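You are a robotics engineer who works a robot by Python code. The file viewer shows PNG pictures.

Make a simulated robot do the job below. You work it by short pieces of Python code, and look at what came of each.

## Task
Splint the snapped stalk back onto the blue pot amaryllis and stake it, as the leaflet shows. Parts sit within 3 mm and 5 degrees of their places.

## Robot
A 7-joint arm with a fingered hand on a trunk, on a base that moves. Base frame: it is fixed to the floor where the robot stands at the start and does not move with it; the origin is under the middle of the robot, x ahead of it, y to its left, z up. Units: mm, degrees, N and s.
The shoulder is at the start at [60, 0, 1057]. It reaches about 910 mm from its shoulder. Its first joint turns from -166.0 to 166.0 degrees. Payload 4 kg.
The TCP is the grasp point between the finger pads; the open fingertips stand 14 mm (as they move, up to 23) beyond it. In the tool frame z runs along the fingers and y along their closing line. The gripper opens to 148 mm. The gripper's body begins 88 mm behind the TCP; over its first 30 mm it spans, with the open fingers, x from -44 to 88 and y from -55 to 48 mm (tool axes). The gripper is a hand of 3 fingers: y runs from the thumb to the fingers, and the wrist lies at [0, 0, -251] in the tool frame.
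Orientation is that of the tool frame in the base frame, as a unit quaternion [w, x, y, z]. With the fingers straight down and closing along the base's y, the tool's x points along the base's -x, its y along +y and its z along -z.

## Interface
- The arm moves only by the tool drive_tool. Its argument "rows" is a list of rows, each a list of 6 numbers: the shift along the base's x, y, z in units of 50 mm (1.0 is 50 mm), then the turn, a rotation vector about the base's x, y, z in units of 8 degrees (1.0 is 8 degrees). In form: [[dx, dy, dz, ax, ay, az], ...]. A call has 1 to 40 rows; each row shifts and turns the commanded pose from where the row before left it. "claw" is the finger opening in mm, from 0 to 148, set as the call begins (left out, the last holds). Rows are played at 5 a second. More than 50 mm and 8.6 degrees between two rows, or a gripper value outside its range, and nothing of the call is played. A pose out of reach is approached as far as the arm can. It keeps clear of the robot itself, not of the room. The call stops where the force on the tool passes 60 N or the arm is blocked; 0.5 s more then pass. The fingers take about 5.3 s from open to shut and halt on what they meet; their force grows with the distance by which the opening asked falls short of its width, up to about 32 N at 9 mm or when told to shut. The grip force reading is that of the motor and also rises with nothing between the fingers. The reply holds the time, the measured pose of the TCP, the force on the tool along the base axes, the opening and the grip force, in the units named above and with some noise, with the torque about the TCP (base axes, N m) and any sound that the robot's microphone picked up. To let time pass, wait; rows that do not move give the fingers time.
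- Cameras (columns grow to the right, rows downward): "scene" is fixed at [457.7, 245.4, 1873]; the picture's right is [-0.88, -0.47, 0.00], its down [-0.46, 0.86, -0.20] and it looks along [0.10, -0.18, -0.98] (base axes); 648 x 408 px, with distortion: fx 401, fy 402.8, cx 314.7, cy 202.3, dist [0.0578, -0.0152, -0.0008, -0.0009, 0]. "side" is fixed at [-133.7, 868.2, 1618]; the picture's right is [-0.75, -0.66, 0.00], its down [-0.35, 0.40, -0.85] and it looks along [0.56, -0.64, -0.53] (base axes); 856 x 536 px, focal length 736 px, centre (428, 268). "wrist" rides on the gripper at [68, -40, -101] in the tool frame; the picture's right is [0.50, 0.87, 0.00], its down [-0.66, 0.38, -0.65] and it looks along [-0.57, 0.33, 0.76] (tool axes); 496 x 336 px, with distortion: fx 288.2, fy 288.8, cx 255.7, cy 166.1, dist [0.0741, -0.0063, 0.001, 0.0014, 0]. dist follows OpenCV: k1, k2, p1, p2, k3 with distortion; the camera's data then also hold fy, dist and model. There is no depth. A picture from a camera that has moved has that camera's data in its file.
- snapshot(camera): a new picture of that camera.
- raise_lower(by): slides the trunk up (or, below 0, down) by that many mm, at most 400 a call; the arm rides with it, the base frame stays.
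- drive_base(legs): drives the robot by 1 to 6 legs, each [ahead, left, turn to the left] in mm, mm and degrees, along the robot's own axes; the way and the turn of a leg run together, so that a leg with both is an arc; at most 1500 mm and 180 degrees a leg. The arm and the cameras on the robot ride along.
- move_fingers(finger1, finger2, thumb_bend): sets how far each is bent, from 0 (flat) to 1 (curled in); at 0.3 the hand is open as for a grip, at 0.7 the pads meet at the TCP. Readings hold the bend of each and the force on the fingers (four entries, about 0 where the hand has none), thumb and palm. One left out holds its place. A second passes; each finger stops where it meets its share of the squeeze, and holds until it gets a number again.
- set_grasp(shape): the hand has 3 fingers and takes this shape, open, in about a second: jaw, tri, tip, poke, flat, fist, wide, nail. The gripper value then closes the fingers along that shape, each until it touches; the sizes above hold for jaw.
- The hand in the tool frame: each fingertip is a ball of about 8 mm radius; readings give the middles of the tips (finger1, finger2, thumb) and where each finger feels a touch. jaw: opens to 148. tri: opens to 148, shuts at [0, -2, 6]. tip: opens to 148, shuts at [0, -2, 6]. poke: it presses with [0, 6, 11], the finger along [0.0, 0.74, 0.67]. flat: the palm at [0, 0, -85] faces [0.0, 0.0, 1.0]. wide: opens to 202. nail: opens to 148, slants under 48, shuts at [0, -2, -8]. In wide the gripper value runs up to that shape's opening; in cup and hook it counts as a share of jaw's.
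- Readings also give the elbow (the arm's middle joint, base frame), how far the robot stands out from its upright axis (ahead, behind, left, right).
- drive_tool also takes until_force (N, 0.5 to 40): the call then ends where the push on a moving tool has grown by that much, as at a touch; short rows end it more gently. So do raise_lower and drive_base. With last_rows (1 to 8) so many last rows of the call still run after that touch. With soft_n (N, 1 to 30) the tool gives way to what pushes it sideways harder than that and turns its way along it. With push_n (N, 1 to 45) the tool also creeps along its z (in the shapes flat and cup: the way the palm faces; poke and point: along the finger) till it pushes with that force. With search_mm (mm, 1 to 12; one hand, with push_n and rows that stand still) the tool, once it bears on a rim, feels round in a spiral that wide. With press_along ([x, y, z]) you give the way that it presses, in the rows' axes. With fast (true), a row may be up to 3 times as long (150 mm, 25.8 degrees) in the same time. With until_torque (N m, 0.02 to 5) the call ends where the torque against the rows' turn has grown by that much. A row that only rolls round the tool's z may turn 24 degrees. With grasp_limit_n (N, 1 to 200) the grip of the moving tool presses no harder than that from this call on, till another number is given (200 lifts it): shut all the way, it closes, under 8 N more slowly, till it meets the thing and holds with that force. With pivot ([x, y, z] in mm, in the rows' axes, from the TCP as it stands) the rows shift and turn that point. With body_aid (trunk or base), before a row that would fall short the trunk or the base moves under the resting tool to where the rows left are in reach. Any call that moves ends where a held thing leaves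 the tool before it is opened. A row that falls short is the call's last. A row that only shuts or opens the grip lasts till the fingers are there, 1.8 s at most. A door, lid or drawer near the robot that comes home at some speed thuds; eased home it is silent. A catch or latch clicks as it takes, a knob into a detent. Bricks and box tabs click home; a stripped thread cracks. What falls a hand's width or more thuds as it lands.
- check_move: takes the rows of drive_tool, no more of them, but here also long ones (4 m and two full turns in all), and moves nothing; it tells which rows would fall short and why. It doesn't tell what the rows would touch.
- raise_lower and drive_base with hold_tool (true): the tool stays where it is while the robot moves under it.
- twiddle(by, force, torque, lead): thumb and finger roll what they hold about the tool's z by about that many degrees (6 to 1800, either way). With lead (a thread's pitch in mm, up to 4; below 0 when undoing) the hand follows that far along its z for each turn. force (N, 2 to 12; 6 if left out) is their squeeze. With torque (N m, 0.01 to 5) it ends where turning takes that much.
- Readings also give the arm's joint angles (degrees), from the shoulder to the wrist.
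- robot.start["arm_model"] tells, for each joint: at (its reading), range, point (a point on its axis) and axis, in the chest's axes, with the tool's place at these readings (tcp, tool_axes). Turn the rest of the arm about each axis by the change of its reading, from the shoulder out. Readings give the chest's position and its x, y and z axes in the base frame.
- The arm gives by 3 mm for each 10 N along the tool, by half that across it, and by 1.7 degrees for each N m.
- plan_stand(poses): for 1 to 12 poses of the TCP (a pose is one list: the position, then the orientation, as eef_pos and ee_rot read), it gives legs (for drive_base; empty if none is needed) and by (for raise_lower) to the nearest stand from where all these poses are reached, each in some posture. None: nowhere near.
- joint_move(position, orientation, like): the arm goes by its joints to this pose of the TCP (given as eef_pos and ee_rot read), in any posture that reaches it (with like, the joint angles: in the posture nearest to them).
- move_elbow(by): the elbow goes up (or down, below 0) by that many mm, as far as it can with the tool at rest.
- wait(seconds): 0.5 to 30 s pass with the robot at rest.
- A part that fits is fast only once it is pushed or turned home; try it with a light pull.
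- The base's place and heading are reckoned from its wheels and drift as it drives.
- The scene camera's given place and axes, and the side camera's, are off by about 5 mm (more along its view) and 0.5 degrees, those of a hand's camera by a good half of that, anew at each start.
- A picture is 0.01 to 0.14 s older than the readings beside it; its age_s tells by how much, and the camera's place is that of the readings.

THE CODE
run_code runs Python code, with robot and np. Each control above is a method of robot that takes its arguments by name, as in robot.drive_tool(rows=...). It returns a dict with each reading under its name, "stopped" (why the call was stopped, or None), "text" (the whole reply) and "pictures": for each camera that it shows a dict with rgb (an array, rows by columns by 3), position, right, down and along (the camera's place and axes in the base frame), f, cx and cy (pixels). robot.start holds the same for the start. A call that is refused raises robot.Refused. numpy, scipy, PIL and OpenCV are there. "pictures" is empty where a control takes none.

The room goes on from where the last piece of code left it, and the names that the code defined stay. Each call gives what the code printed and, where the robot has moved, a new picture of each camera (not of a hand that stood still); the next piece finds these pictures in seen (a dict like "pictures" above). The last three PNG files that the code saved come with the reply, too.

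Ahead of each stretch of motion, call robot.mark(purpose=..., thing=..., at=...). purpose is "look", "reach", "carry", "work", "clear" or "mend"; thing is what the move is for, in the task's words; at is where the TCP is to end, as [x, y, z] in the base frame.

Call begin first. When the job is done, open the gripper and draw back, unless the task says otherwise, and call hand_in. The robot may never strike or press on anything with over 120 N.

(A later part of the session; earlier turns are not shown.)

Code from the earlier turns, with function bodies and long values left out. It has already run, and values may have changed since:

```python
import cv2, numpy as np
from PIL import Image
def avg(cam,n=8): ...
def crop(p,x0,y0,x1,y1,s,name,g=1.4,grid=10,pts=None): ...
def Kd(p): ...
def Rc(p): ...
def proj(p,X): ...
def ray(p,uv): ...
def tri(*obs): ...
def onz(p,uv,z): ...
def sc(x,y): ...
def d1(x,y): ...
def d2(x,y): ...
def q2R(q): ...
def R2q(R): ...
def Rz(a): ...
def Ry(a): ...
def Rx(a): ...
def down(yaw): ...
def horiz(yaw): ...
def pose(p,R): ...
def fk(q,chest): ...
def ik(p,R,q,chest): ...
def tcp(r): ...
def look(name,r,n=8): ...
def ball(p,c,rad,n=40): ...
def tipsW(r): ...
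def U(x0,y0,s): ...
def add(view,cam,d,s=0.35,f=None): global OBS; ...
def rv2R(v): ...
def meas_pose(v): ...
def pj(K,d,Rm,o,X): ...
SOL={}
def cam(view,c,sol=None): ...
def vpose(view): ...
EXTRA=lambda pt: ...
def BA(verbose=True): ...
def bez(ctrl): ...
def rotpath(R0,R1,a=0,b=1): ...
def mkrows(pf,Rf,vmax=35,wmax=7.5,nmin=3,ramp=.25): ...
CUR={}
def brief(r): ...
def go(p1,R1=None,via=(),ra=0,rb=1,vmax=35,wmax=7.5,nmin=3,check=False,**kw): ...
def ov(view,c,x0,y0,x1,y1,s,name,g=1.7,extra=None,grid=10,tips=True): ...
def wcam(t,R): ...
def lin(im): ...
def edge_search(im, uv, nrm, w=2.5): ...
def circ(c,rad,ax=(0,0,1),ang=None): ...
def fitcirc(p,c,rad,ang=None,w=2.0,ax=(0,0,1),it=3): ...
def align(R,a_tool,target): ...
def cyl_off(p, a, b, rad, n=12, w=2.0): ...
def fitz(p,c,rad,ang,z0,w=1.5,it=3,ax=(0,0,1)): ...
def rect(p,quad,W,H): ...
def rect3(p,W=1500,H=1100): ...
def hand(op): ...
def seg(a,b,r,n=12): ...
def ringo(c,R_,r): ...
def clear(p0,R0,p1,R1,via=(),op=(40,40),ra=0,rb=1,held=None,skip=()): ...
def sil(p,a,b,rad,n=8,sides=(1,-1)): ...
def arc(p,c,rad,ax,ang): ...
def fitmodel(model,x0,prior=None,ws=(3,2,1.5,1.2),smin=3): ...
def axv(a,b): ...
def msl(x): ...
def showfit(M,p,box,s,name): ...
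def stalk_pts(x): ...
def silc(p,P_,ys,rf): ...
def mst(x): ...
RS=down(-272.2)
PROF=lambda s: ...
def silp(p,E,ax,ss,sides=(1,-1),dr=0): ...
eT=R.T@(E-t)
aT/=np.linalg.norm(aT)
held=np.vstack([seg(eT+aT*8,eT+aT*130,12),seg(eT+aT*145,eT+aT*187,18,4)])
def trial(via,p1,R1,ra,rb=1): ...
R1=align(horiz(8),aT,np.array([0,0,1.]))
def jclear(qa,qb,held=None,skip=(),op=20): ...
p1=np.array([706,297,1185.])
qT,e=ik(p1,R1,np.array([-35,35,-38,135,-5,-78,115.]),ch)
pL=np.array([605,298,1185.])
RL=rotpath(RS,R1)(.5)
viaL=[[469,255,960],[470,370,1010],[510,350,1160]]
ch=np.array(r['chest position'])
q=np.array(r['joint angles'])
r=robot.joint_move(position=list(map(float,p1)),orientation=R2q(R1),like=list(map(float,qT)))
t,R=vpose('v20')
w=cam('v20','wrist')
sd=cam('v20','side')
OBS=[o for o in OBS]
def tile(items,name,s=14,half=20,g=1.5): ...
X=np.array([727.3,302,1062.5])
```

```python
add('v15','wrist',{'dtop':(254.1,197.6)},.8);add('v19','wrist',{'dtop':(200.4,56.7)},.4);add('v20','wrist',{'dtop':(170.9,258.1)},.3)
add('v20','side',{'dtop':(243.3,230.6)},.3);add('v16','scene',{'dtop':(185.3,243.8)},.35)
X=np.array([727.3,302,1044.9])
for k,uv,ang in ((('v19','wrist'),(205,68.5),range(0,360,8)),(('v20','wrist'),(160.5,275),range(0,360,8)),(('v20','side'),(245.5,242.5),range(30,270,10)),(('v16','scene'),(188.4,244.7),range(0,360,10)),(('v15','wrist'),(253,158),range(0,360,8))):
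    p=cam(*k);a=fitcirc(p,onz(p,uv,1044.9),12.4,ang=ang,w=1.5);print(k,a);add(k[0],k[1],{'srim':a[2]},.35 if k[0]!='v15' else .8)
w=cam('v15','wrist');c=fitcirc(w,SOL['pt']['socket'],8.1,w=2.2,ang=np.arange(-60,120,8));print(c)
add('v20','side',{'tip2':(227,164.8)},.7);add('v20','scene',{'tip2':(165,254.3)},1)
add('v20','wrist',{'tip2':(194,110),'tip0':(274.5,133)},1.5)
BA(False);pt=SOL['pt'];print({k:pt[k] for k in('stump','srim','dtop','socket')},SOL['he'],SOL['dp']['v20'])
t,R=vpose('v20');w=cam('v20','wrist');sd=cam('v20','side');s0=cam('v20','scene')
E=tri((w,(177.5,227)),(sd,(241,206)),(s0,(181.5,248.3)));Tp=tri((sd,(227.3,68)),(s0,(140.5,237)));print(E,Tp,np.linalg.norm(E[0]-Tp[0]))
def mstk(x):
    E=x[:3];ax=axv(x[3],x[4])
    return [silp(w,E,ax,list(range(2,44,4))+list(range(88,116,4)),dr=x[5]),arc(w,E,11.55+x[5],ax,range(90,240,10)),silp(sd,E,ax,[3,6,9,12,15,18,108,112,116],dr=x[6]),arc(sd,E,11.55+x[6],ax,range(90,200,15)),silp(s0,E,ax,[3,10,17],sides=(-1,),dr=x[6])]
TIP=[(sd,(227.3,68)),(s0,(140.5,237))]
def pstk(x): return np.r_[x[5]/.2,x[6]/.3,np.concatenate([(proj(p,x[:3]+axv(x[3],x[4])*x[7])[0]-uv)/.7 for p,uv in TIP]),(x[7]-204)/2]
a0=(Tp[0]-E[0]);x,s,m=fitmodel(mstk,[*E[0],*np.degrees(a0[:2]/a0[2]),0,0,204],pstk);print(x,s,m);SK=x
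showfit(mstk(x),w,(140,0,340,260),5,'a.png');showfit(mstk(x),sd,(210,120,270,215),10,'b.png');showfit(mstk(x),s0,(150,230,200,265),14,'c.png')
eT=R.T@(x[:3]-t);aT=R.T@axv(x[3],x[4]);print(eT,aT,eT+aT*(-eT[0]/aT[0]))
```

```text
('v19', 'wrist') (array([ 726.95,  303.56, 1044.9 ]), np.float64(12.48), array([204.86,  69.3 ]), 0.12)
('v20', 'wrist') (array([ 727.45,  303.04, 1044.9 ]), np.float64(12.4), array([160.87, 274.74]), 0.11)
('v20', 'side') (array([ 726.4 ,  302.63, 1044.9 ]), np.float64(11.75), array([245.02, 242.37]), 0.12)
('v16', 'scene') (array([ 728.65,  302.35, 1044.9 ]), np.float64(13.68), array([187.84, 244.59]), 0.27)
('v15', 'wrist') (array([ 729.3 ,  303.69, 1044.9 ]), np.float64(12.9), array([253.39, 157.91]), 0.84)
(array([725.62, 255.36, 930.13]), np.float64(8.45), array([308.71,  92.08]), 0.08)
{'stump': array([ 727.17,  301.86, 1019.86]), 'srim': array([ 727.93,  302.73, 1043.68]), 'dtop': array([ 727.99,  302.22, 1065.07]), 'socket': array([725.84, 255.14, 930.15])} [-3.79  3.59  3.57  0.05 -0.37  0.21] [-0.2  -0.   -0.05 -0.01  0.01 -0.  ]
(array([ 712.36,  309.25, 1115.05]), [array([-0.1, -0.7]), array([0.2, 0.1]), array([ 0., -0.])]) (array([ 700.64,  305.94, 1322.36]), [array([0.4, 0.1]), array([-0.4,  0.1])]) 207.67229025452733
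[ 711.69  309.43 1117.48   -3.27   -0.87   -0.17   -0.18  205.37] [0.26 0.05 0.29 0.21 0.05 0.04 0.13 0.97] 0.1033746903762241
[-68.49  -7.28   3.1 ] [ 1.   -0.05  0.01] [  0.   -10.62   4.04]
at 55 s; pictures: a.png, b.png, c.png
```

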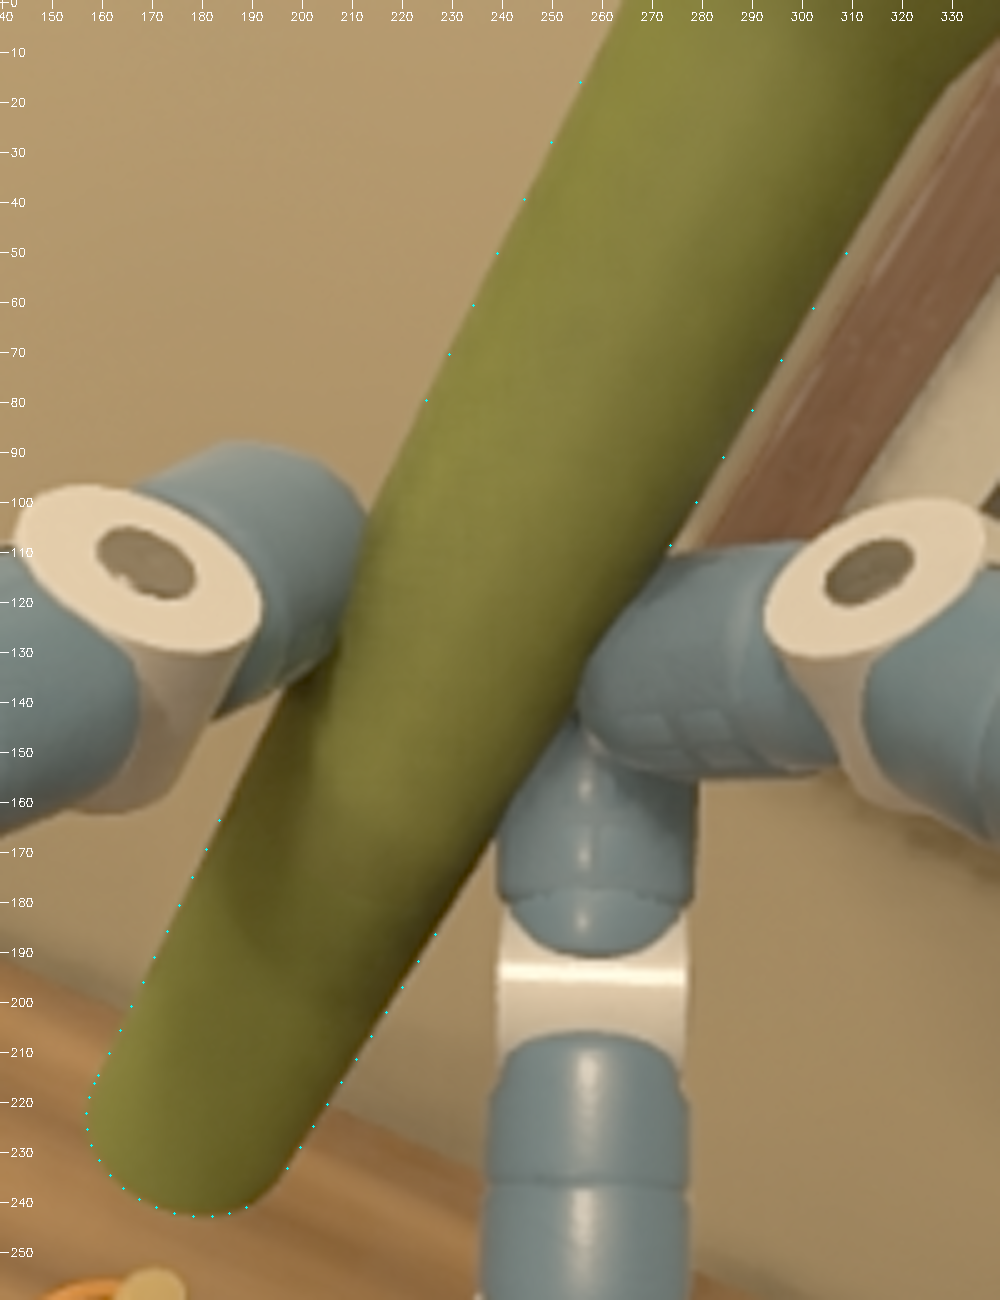

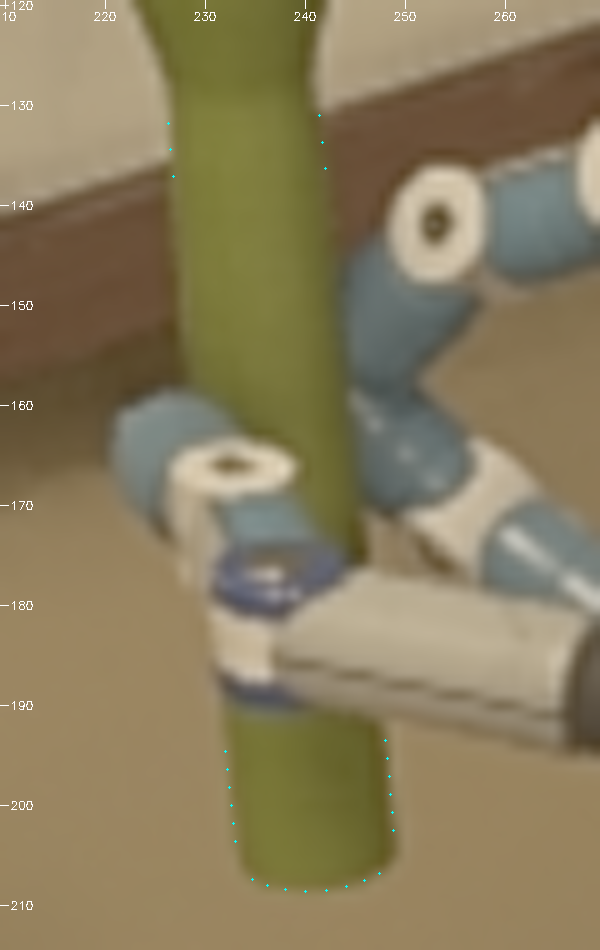

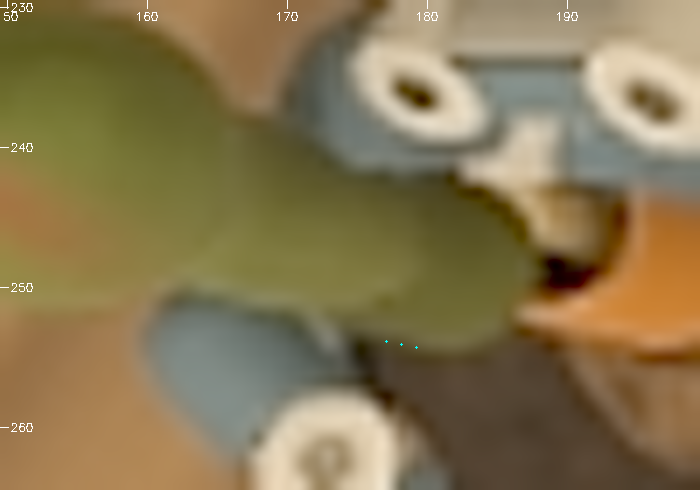

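```python
CUR['p'],CUR['R']=t.copy(),R.copy()
R1=align(R,aT,np.array([0,0,1.]));p1=np.array([727.9,302.3,1071.2])-R1@eT;print(p1)
robot.mark(purpose='carry',thing='snapped stalk',at=list(map(float,p1)))
r=go(p1,R1,via=[p1+[0,0,25]],vmax=13)
v=look('v21',r)
t,R=vpose('v21');w=cam('v21','wrist');sd=cam('v21','side');s0=cam('v21','scene');print(t,t+R@eT)
ov('v21','wrist',110,170,240,310,7,'a.png',extra=silp(w,t+R@eT,R@aT,range(0,120,6))[1])
ov('v21','side',200,85,290,290,6,'b.png',extra=np.vstack([silp(sd,t+R@eT,R@aT,range(0,120,6))[1],t+R@(eT+aT*205.4)]))
ov('v21','scene',125,215,225,275,12,'c.png',extra=[t+R@eT,t+R@(eT+aT*205.4)])
```

```text
[ 725.33  291.25 1139.21]
stopped: None
   clock: 56.8
   eef_pos: [727.6, 291.8, 1138.8]
   ee_rot: [-0.065, 0.702, 0.032, 0.709]
   contact_force: [-0.7, -0.7, 0.5]
   ft_torque: [-0.03, 0.01, 0.01]
   grip_width: 23.0
   grip_force: 16.1
   shape: jaw
   bend: [0.7, 0.72, 0.61]
   finger forces: [10.3, 15.6, 0.0, 0.1, 20.7, 0.1]
   fingertips: [[10.1, 4.6, 1.3], [-2.1, 5.4, 3.9], [0.0, -26.1, 6.5]]
   touch: [[7.7, 0.6, 2.2], [-0.9, 1.1, 3.5], [0.3, -22.0, 6.4]]
   joint angles: [-33.2, 32.0, -33.9, 132.0, -4.0, -71.5, 111.3]
   elbow: [325.5, 334.0, 1411.9]
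   joints allow a turn about the tool's z of: [200.0, -360.0]
   trunk travel left (down, up): [-578.0, 12.0]
   chest position: [83.0, 238.5, 1142.9]
[ 726.67  291.74 1138.82] [ 729.25  302.63 1070.79]
at 57 s; pictures: scene, wrist, side, a.png, b.png, c.png
```

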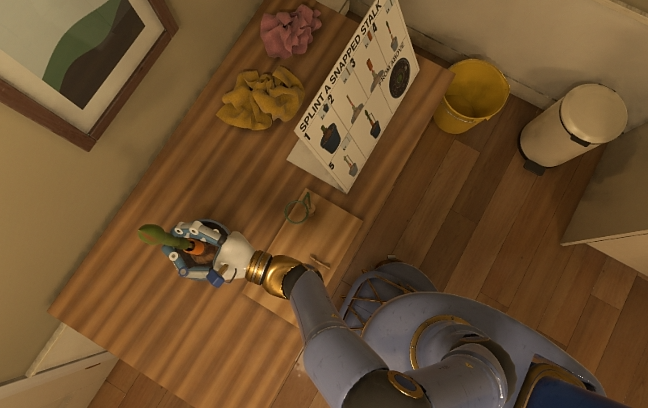

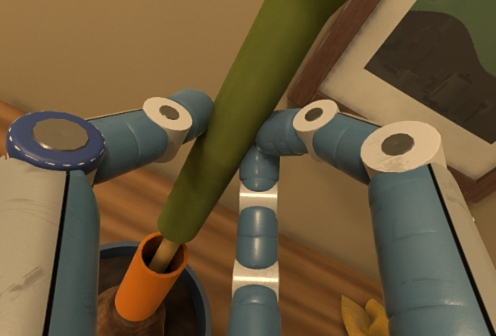

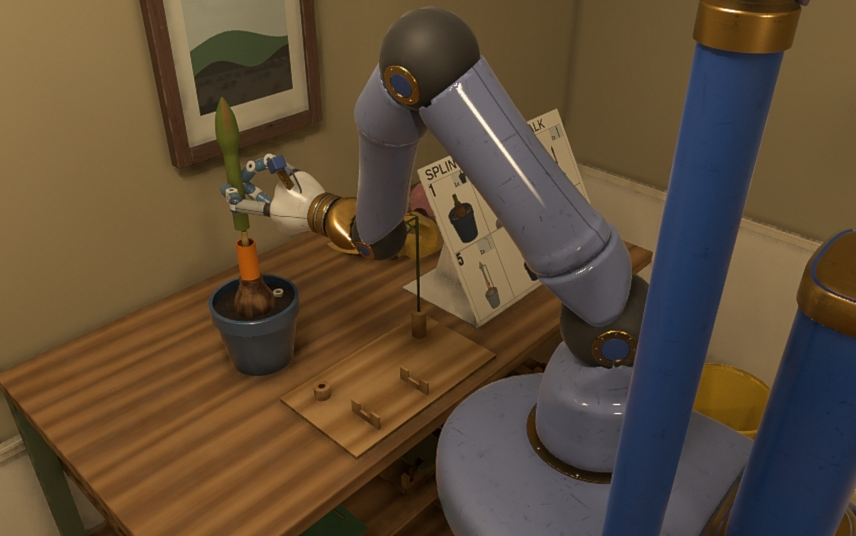

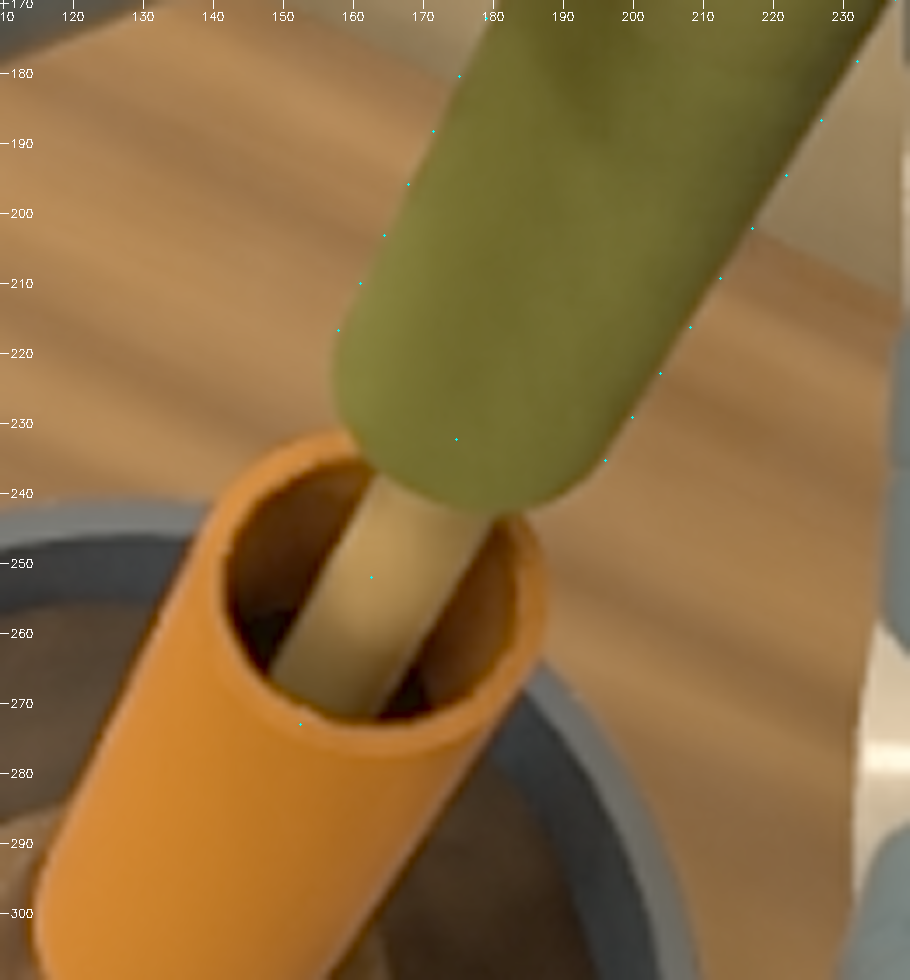

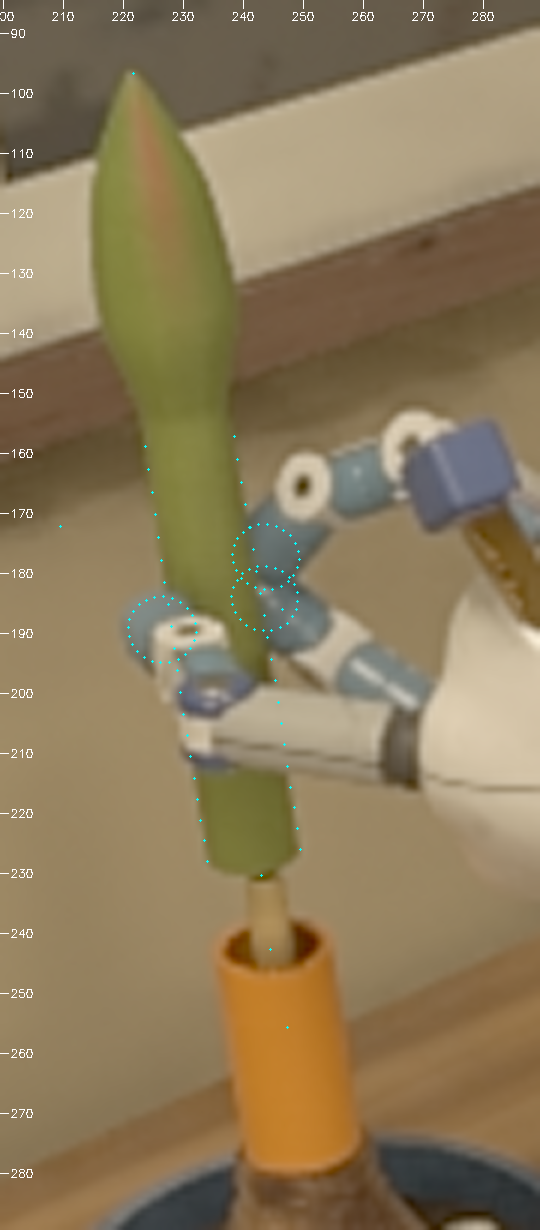

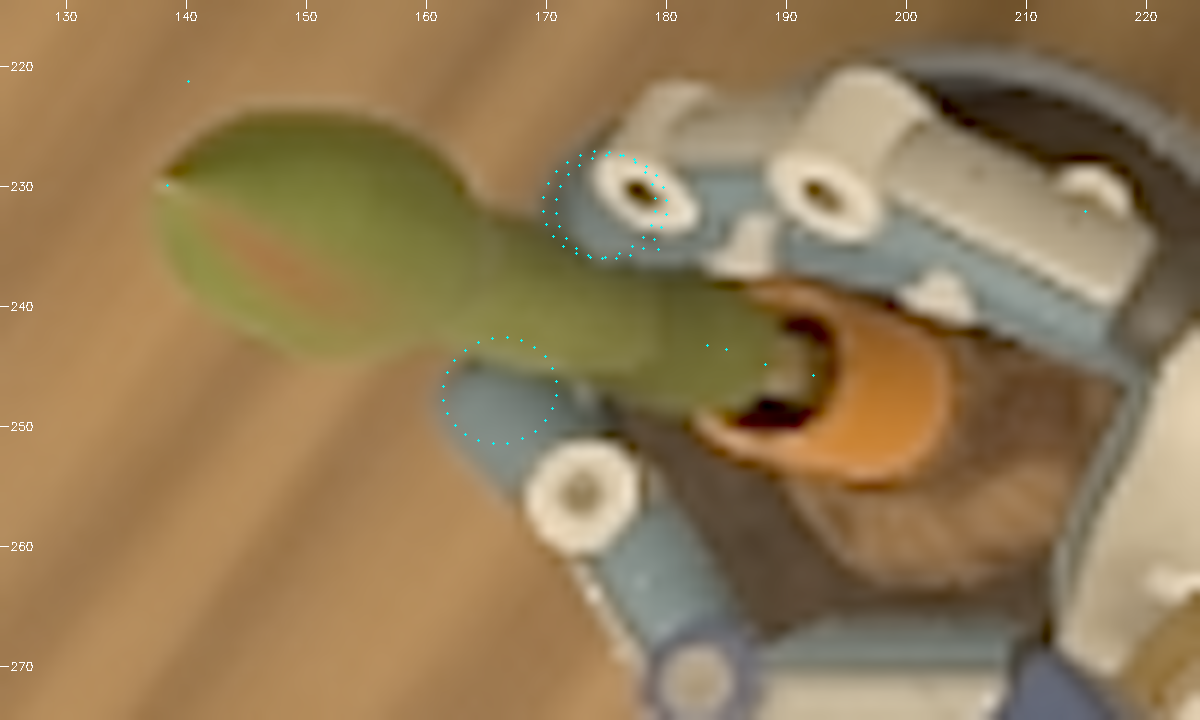

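```python
pt=SOL['pt']
a=fitcirc(w,pt['srim'],12.4,ang=np.arange(50,300,6),w=1.5);print(a);add('v21','wrist',{'srim':a[2]},.3)
add('v21','side',{'tip2':(226,189)},.7)
BA(False);pt=SOL['pt'];print({k:pt[k] for k in('stump','srim','dtop','socket')})
t,R=vpose('v21');w=cam('v21','wrist');sd=cam('v21','side');s0=cam('v21','scene')
TIP=[(sd,(221.5,96.3)),(s0,(138.2,229.9))]
x,s,m=fitmodel(mstk,[*(t+R@eT),0,0,-.15,-.15,205],pstk);print(x,s,m);SK=x
print('end-dowel',x[:3]-pt['dtop'],'by tool',t+R@eT-pt['dtop'])
# same-picture sideways offsets of stalk end and dowel
D=pt['dtop']
for nm,p,zs in (('wrist',w,(-28,-10)),('side',sd,(-13,-5))):
    v_=D-p['position'];n=np.array([-v_[1],v_[0],0]);n/=np.linalg.norm(n)
    y1=fitmodel(lambda y:[sil(p,D+n*y[0]+[0,0,zs[0]],D+n*y[0]+[0,0,zs[1]],y[1],8)],[0,5],ws=(1.5,1.2),smin=1)[0]
    y2=fitmodel(lambda y:[sil(p,D+n*y[0]+[0,0,9],D+n*y[0]+[0,0,26],y[1],8)],[(x[:3]-D)@n,11.4],ws=(1.5,1.2),smin=1)[0]
    y3=fitmodel(lambda y:[sil(p,D+n*y[0]+[0,0,-45],D+n*y[0]+[0,0,-25],y[1],8)],[0,15],ws=(1.5,1.2),smin=1)[0]
    print(nm,n,'dowel',y1,'stalk',y2,'sleeve',y3)
```

```text
(array([ 727.35,  302.06, 1043.68]), np.float64(12.42), array([163.3 , 253.22]), 0.1)
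{'stump': array([ 727.13,  301.79, 1019.77]), 'srim': array([ 727.9 ,  302.57, 1043.55]), 'dtop': array([ 727.97,  302.1 , 1064.96]), 'socket': array([725.8 , 255.07, 930.07])}
[ 728.97  303.14 1071.62   -0.05    0.13   -0.22   -0.09  205.02] [0.27 0.06 0.33 0.22 0.05 0.04 0.14 0.98] 0.10390946327132573
end-dowel [1.   1.05 6.65] by tool [1.52 0.99 6.05]
wrist [0.09 1.   0.  ] dowel [-0.24  5.04] stalk [ 1.13 11.22] sleeve [ 0.39 15.05]
side [0.54 0.84 0.  ] dowel [-0.39  5.36] stalk [ 1.23 11.34] sleeve [-0.25 14.74]
at 57 s; pictures: none, as the robot has not moved
```

```python
CUR['p'],CUR['R']=t.copy(),R.copy();p0=t.copy();d=np.array([-1.15,-1.15,0])
robot.mark(purpose='work',thing='snapped stalk onto the dowel and into the sleeve',at=list(map(float,p0+d+[0,0,-51.5])))
rows=[[d[0]/50,d[1]/50,-1/50,0,0,0],[0,0,-1.5/50,0,0,0]]+[[0,0,-2/50,0,0,0]]*4+[[0,0,-3/50,0,0,0]]*16
r=robot.drive_tool(rows=[list(map(float,a)) for a in rows],until_force=3.5);brief(r)
v=look('v22',r)
t,R=vpose('v22');w=cam('v22','wrist');sd=cam('v22','side');s0=cam('v22','scene');print(t,t+R@eT)
ov('v22','wrist',110,130,260,310,6,'a.png',extra=silp(w,t+R@eT,R@aT,range(0,120,6))[1])
ov('v22','side',200,85,290,290,6,'b.png',extra=np.vstack([silp(sd,t+R@eT,R@aT,range(0,120,6))[1],t+R@(eT+aT*205.4)]))
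```

```text
stopped: stopped in row 14: the force on the tool changed by as much as was asked; the commanded pose now lies on the row's line, as far along as the tool got
   clock: 60.0
   eef_pos: [724.6, 288.9, 1113.4]
   ee_rot: [-0.065, 0.702, 0.031, 0.709]
   contact_force: [0.4, 0.1, -0.1]
   ft_torque: [-0.04, 0.0, 0.01]
   grip_width: 23.6
   grip_force: 16.7
   shape: jaw
   bend: [0.7, 0.72, 0.61]
   finger forces: [10.4, 15.9, 0.0, 0.0, 20.9, 0.0]
   fingertips: [[11.3, 4.1, 0.8], [-1.3, 5.3, 3.9], [0.0, -26.1, 6.5]]
   touch: [[9.3, 0.3, 1.9], [-0.7, 0.5, 3.4], [-0.2, -21.3, 5.6]]
   joint angles: [-31.4, 36.5, -32.0, 132.1, -2.7, -75.9, 111.8]
   elbow: [345.8, 340.8, 1395.4]
   joints allow a turn about the tool's z of: [190.0, -360.0]
   trunk travel left (down, up): [-578.0, 12.0]
   chest position: [82.9, 238.6, 1142.8]
   stopped in row 14: the force on the tool changed by as much as was asked; the commanded pose now lies on the row's line, as far along as the tool got
[ 724.1   289.83 1112.57] [ 726.57  300.81 1044.55]
at 60 s; pictures: scene, wrist, side, a.png, b.png
```

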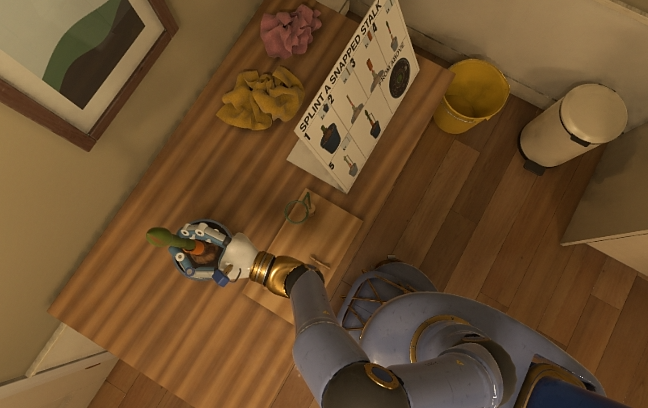

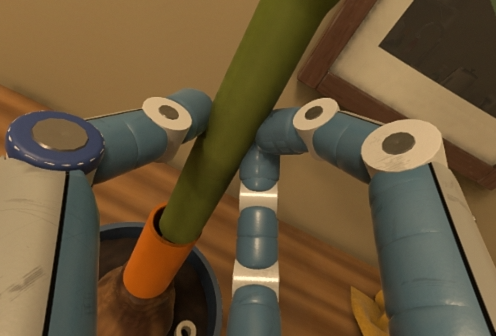

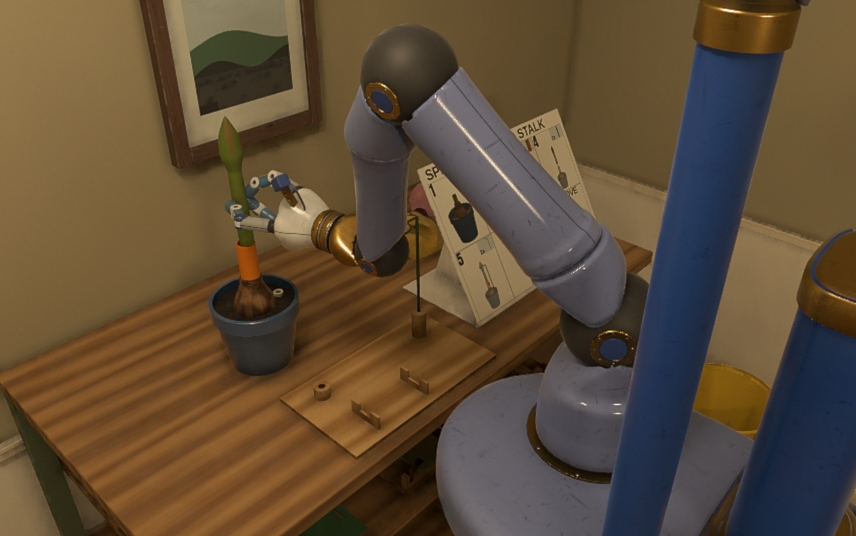

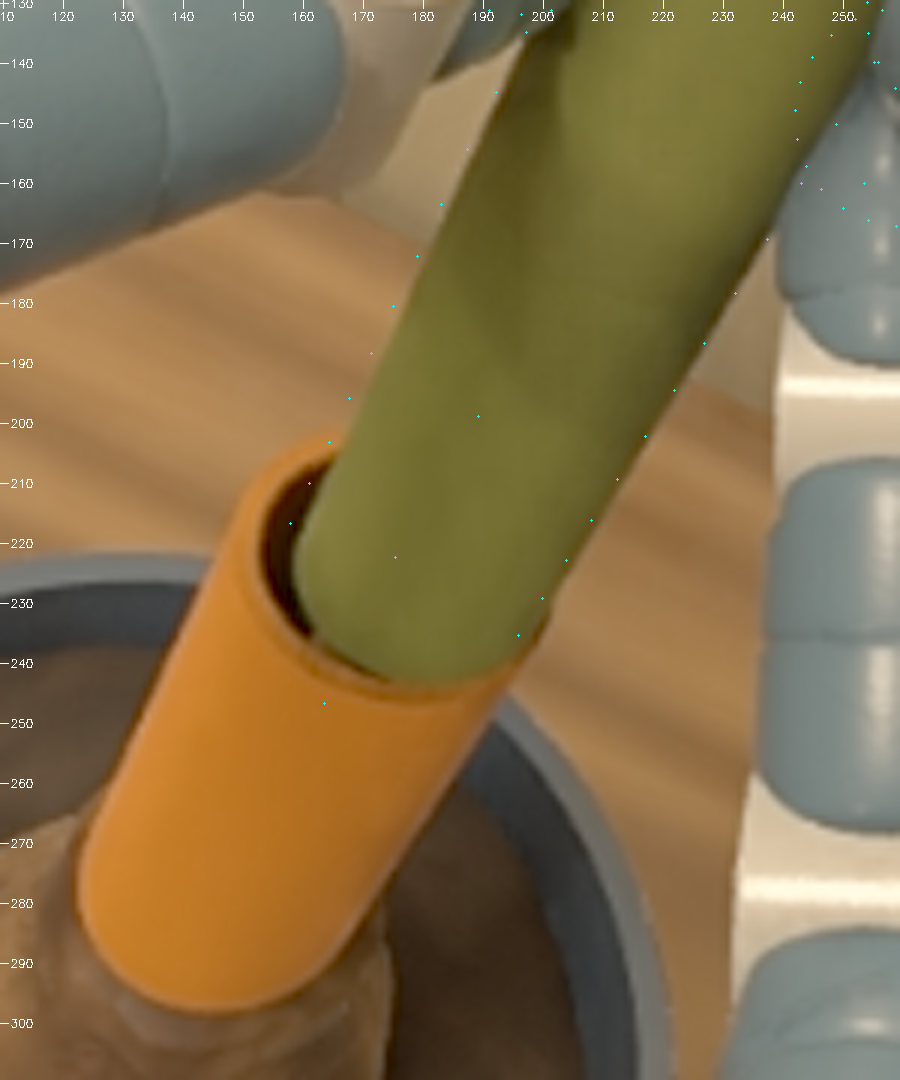

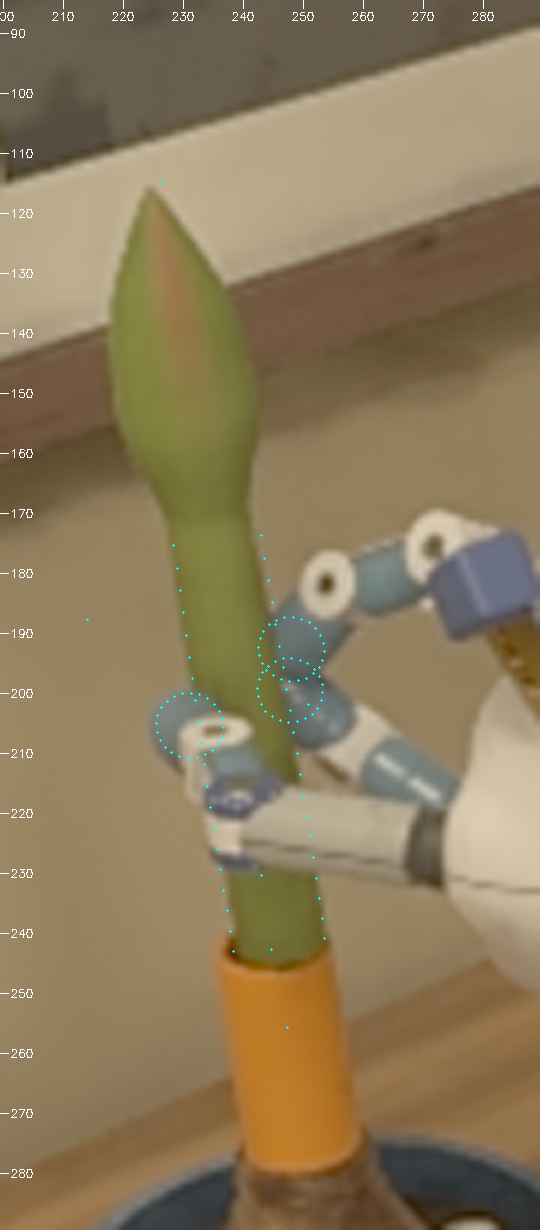

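```python
pt=SOL['pt']
def msl2(x):
    B=x[:3];ax=axv(x[3],x[4]);T=B+ax*59.6
    return [arc(w,T,12.4,ax,range(55,170,8)),arc(w,B,15,ax,range(100,265,10)),sil(w,B+ax*3,B+ax*52,15,10),sil(sd,B+ax*4,B+ax*52,14.75,10),arc(sd,B,14.75,ax,range(80,215,15))]
y,s,m=fitmodel(msl2,[727.3,302,984.5,0,0],lambda y:np.r_[(y[:2]-pt['stump'][:2])/1.0,(y[2]-984.5)/.7,y[3:]/1.5]);print(y,s,m)
Ttop=y[:3]+axv(y[3],y[4])*59.6
TIP=[(sd,(224.4,115.3))]
def mstk2(x):
    E=x[:3];ax=axv(x[3],x[4])
    return [silp(w,E,ax,list(range(2,44,4))+list(range(88,116,4)),dr=-.2),arc(w,E,11.35,ax,range(90,240,10)),silp(sd,E,ax,[6,9,12,15,18,108,112,116],dr=-.1),arc(sd,E,11.45,ax,range(90,200,15))]
x,s,m=fitmodel(mstk2,[726.6,300.1,1044.3,0,1.2,0,0,205],pstk,ws=(5,3,2,1.5));print(x,s,m)
print('sleeve top',Ttop,'end - sleeve top',x[:3]-Ttop,'end - stump',x[:3]-pt['stump'])
showfit(mstk2(x)+msl2(y),w,(110,0,340,310),4,'a.png')
ov('v22','scene',125,215,225,275,12,'c.png',extra=[x[:3]+axv(x[3],x[4])*205])
```

```text
[727.36 302.13 984.62  -0.02   0.11] [0.14 0.07 0.28 0.15 0.11] 0.11027124868044746
[ 726.73  299.53 1042.83   -0.14    1.29    0.      0.    207.22] [0.28 0.07 0.33 0.28 0.05 0.2  0.3  1.18] 0.21636039437664573
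sleeve top [ 727.34  302.25 1044.22] end - sleeve top [-0.61 -2.71 -1.4 ] end - stump [-0.4  -2.26 23.06]
at 60 s; pictures: a.png, c.png
```

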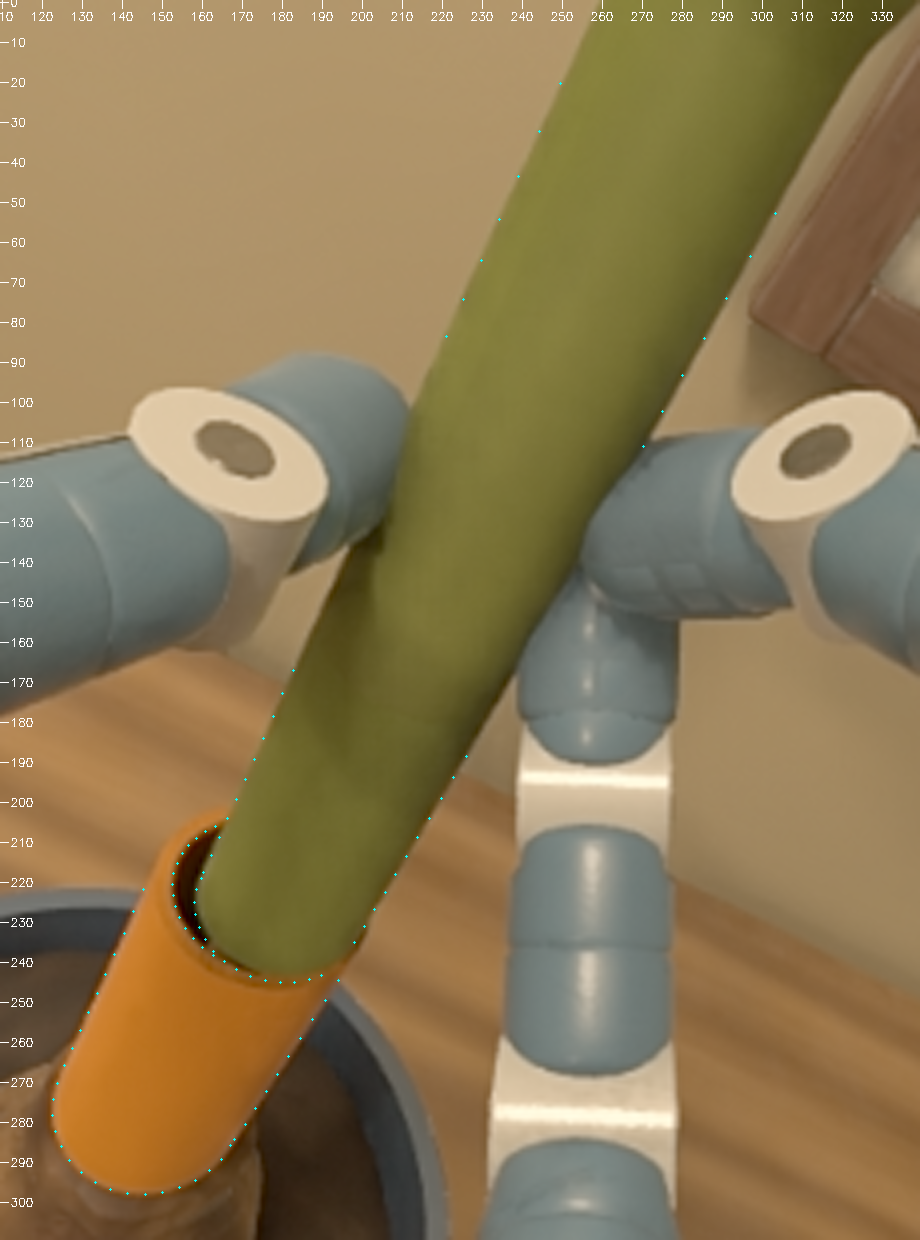

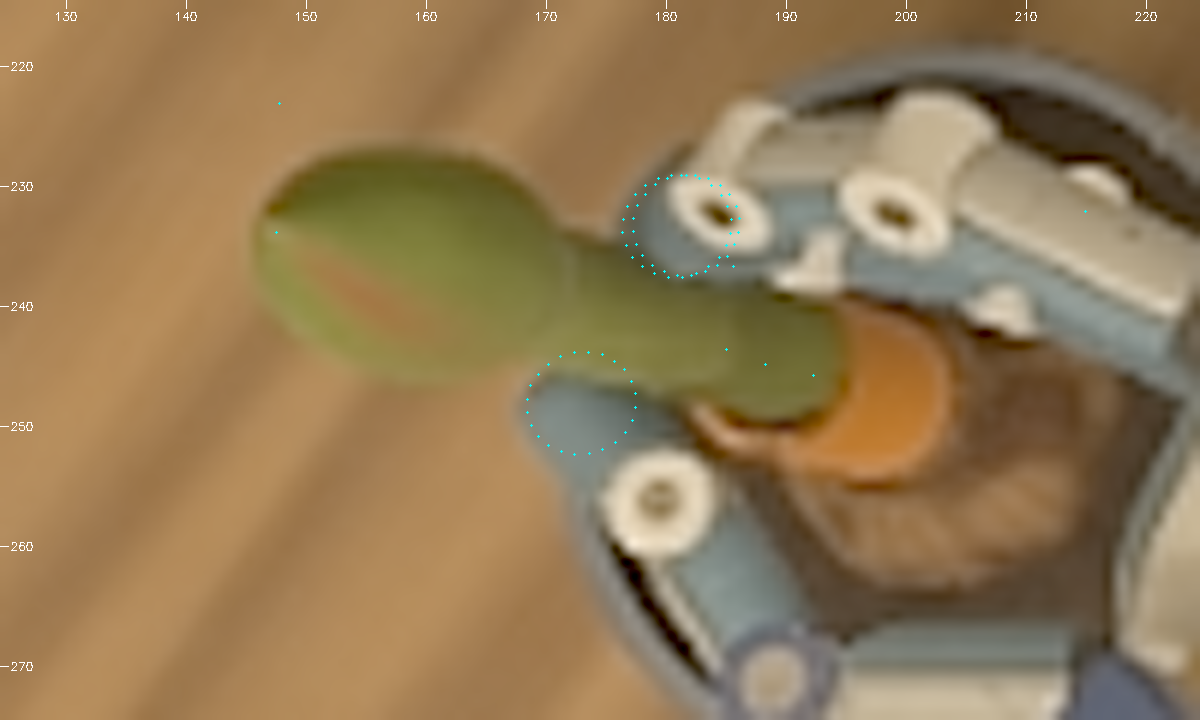

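```python
robot.mark(purpose='mend',thing='snapped stalk caught on the sleeve rim',at=list(map(float,t+[.7,1.6,2])))
r=robot.drive_tool(rows=[[.2/50,.4/50,1.6/50,0,0,0],[.5/50,1.2/50,.5/50,0,0,0]]);brief(r)
v=look('v23',r)
t,R=vpose('v23');w=cam('v23','wrist');sd=cam('v23','side');s0=cam('v23','scene');print(t,t+R@eT)
y,s,m=fitmodel(msl2,[727.3,302,984.5,0,0],lambda y:np.r_[(y[:2]-pt['stump'][:2])/1.0,(y[2]-984.5)/.7,y[3:]/1.5]);print(y,s,m)
Ttop=y[:3]+axv(y[3],y[4])*59.6
x,s,m=fitmodel(mstk2,[*(t+R@eT),0,.5],None,ws=(5,3,2,1.5));print(x,s,m)
print('sleeve top',Ttop,'end - sleeve top',x[:3]-Ttop,'end - stump',x[:3]-pt['stump'])
showfit(mstk2(x)+msl2(y),w,(110,150,250,310),7,'a.png')
ov('v23','side',200,85,290,290,6,'b.png',extra=[x[:3]+axv(x[3],x[4])*205])
```

```text
stopped: None
   clock: 60.8
   eef_pos: [726.8, 291.6, 1114.3]
   ee_rot: [-0.064, 0.702, 0.031, 0.709]
   contact_force: [0.4, 0.5, -0.1]
   ft_torque: [0.03, -0.03, 0.0]
   grip_width: 23.6
   grip_force: 15.3
   shape: jaw
   bend: [0.7, 0.72, 0.61]
   finger forces: [10.5, 16.0, 0.0, 0.0, 20.9, 0.0]
   fingertips: [[11.3, 4.1, 0.8], [-1.9, 5.2, 4.7], [0.0, -26.1, 6.5]]
   touch: [[8.9, 0.5, 1.9], [-1.0, 0.5, 3.7], [-0.1, -22.0, 5.5]]
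   joint angles: [-31.5, 36.3, -31.9, 131.8, -2.5, -75.3, 111.6]
   elbow: [344.0, 340.3, 1396.1]
   joints allow a turn about the tool's z of: [190.0, -360.0]
   trunk travel left (down, up): [-578.0, 12.0]
   chest position: [83.0, 238.5, 1142.9]
[ 725.69  291.38 1113.94] [ 728.18  302.26 1045.91]
[727.75 301.86 984.53   0.15   0.29] [0.15 0.08 0.31 0.15 0.12] 0.19566570674204486
[ 727.61  301.03 1042.8     0.1     1.32] [0.27 0.07 0.34 0.3  0.05] 0.26165640315195404
sleeve top [ 727.91  302.16 1044.13] end - sleeve top [-0.29 -1.12 -1.33] end - stump [ 0.48 -0.76 23.03]
at 61 s; pictures: scene, wrist, side, a.png, b.png
```

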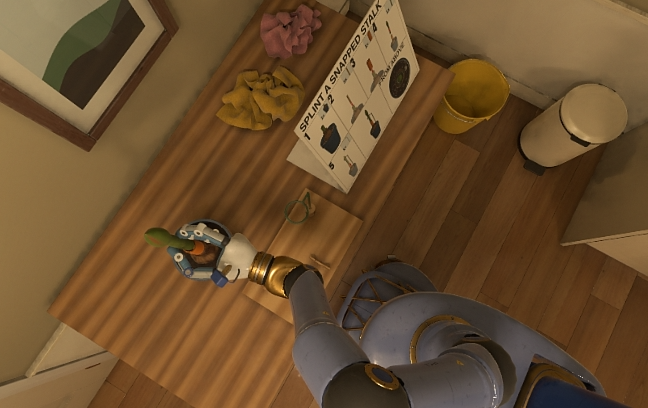

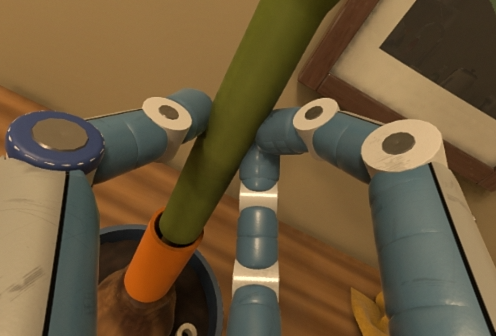

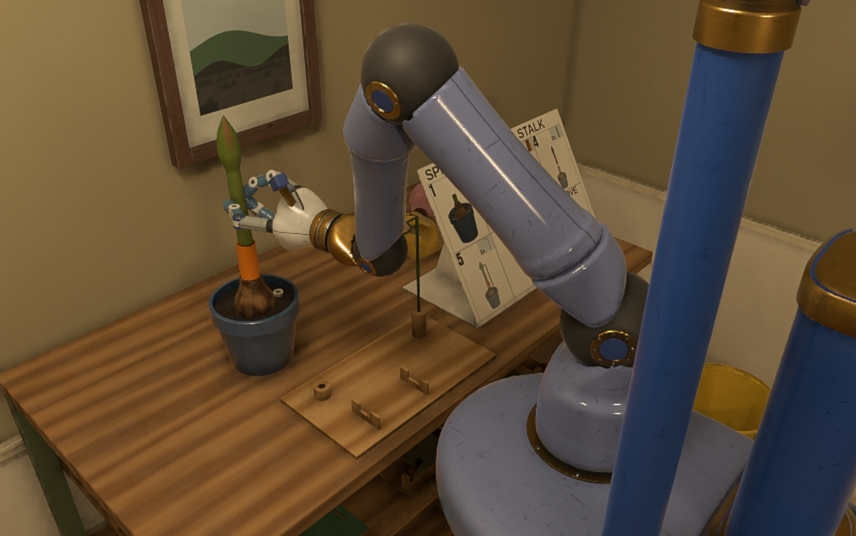

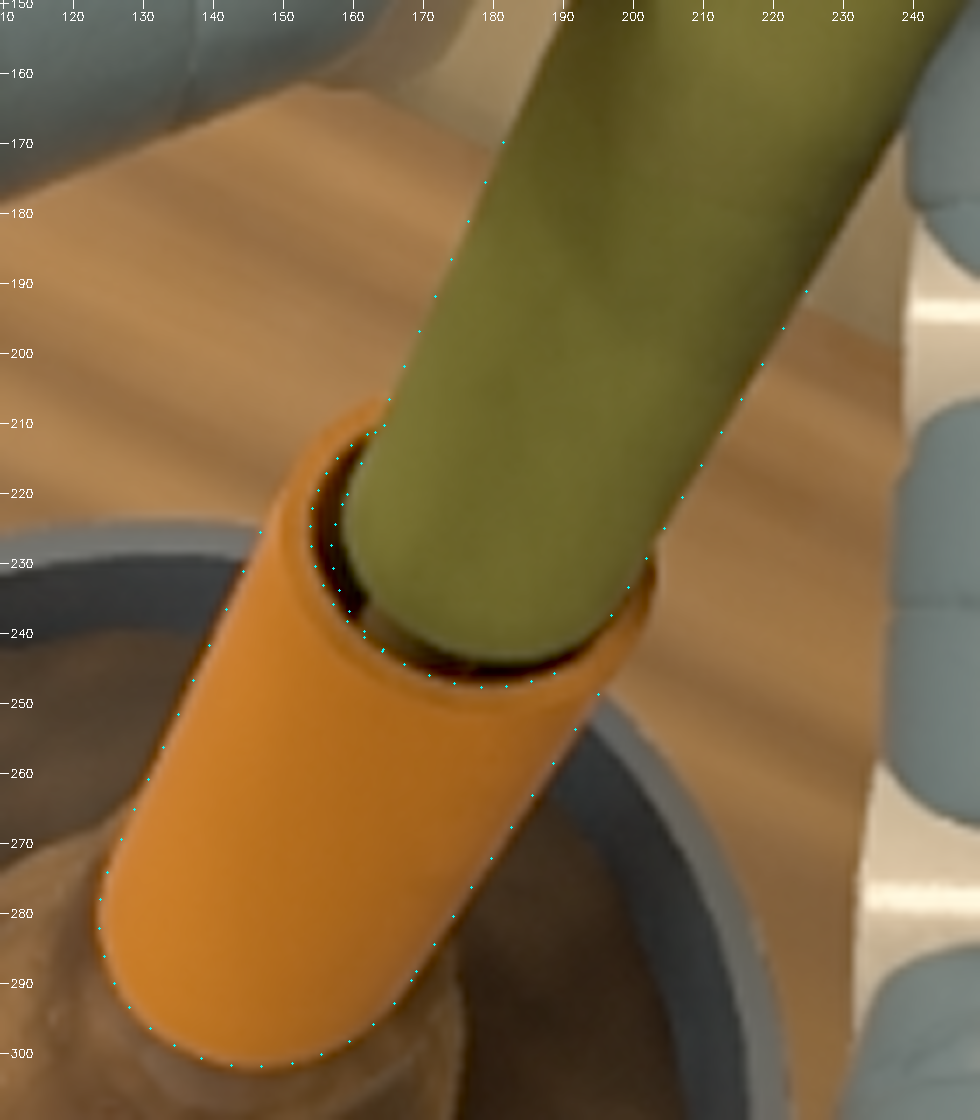

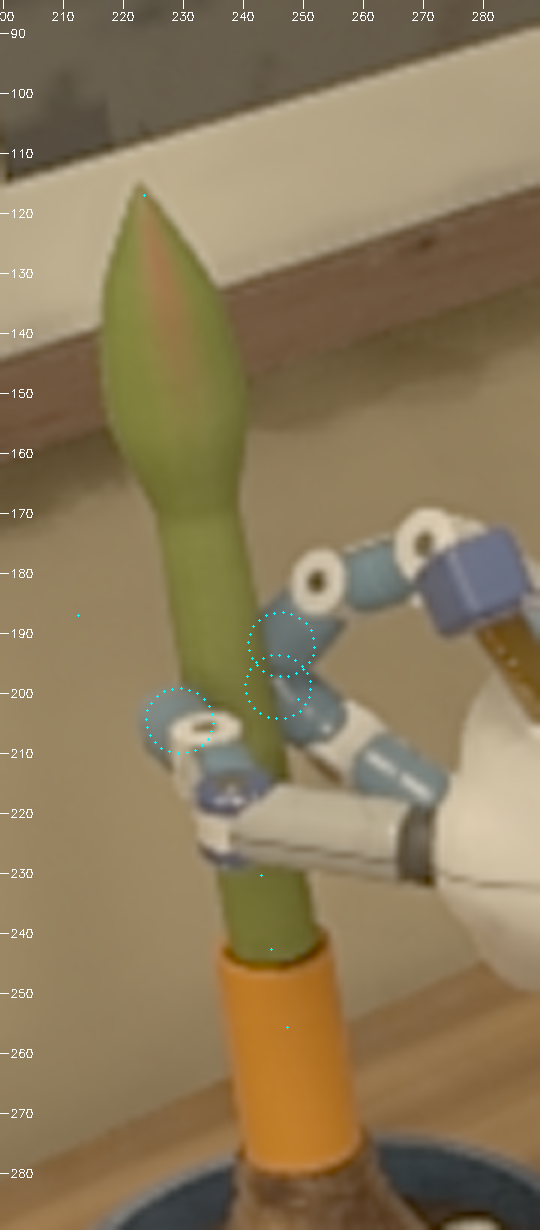

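```python
robot.mark(purpose='work',thing='snapped stalk into the sleeve',at=list(map(float,t+[0,0,-26])))
rows=[[0,-.1/50,0,1.15/8,0,0]]+[[0,0,-1.5/50,0,0,0]]*3+[[0,0,-2.6/50,0,0,0]]*11
r=robot.drive_tool(rows=rows,until_force=5);brief(r)
v=look('v24',r)
t,R=vpose('v24');w=cam('v24','wrist');sd=cam('v24','side');s0=cam('v24','scene');print(t,t+R@eT)
ov('v24','wrist',110,130,260,336,5,'a.png',extra=silp(w,t+R@eT,R@aT,range(0,120,6))[1])
ov('v24','side',200,105,290,300,6,'b.png',extra=[SOL['pt']['stump']+[0,0,205]])
```

```text
stopped: stopped in row 15: the force on the tool changed by as much as was asked; the commanded pose now lies on the row's line, as far along as the tool got
   clock: 64.3
   eef_pos: [725.8, 292.9, 1086.9]
   ee_rot: [-0.071, 0.701, 0.024, 0.709]
   contact_force: [-0.5, -0.4, 2.4]
   ft_torque: [0.05, -0.01, -0.02]
   grip_width: 23.7
   grip_force: 16.1
   shape: jaw
   bend: [0.7, 0.72, 0.61]
   finger forces: [10.4, 16.5, 0.1, 0.1, 21.0, 0.0]
   fingertips: [[11.3, 4.1, 0.8], [-0.2, 5.0, 4.3], [0.0, -26.1, 6.5]]
   touch: [[8.9, -0.4, 1.4], [-0.9, 1.5, 3.9], [-0.1, -21.8, 5.8]]
   joint angles: [-29.7, 41.0, -29.4, 131.0, -0.7, -79.4, 112.8]
   elbow: [363.7, 343.7, 1375.6]
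   joints allow a turn about the tool's z of: [190.0, -360.0]
   trunk travel left (down, up): [-578.0, 12.0]
   chest position: [82.7, 238.5, 1142.9]
   stopped in row 15: the force on the tool changed by as much as was asked; the commanded pose now lies on the row's line, as far along as the tool got
[ 725.87  292.97 1086.83] [ 728.37  305.3  1019.04]
at 64 s; pictures: scene, wrist, side, a.png, b.png
```

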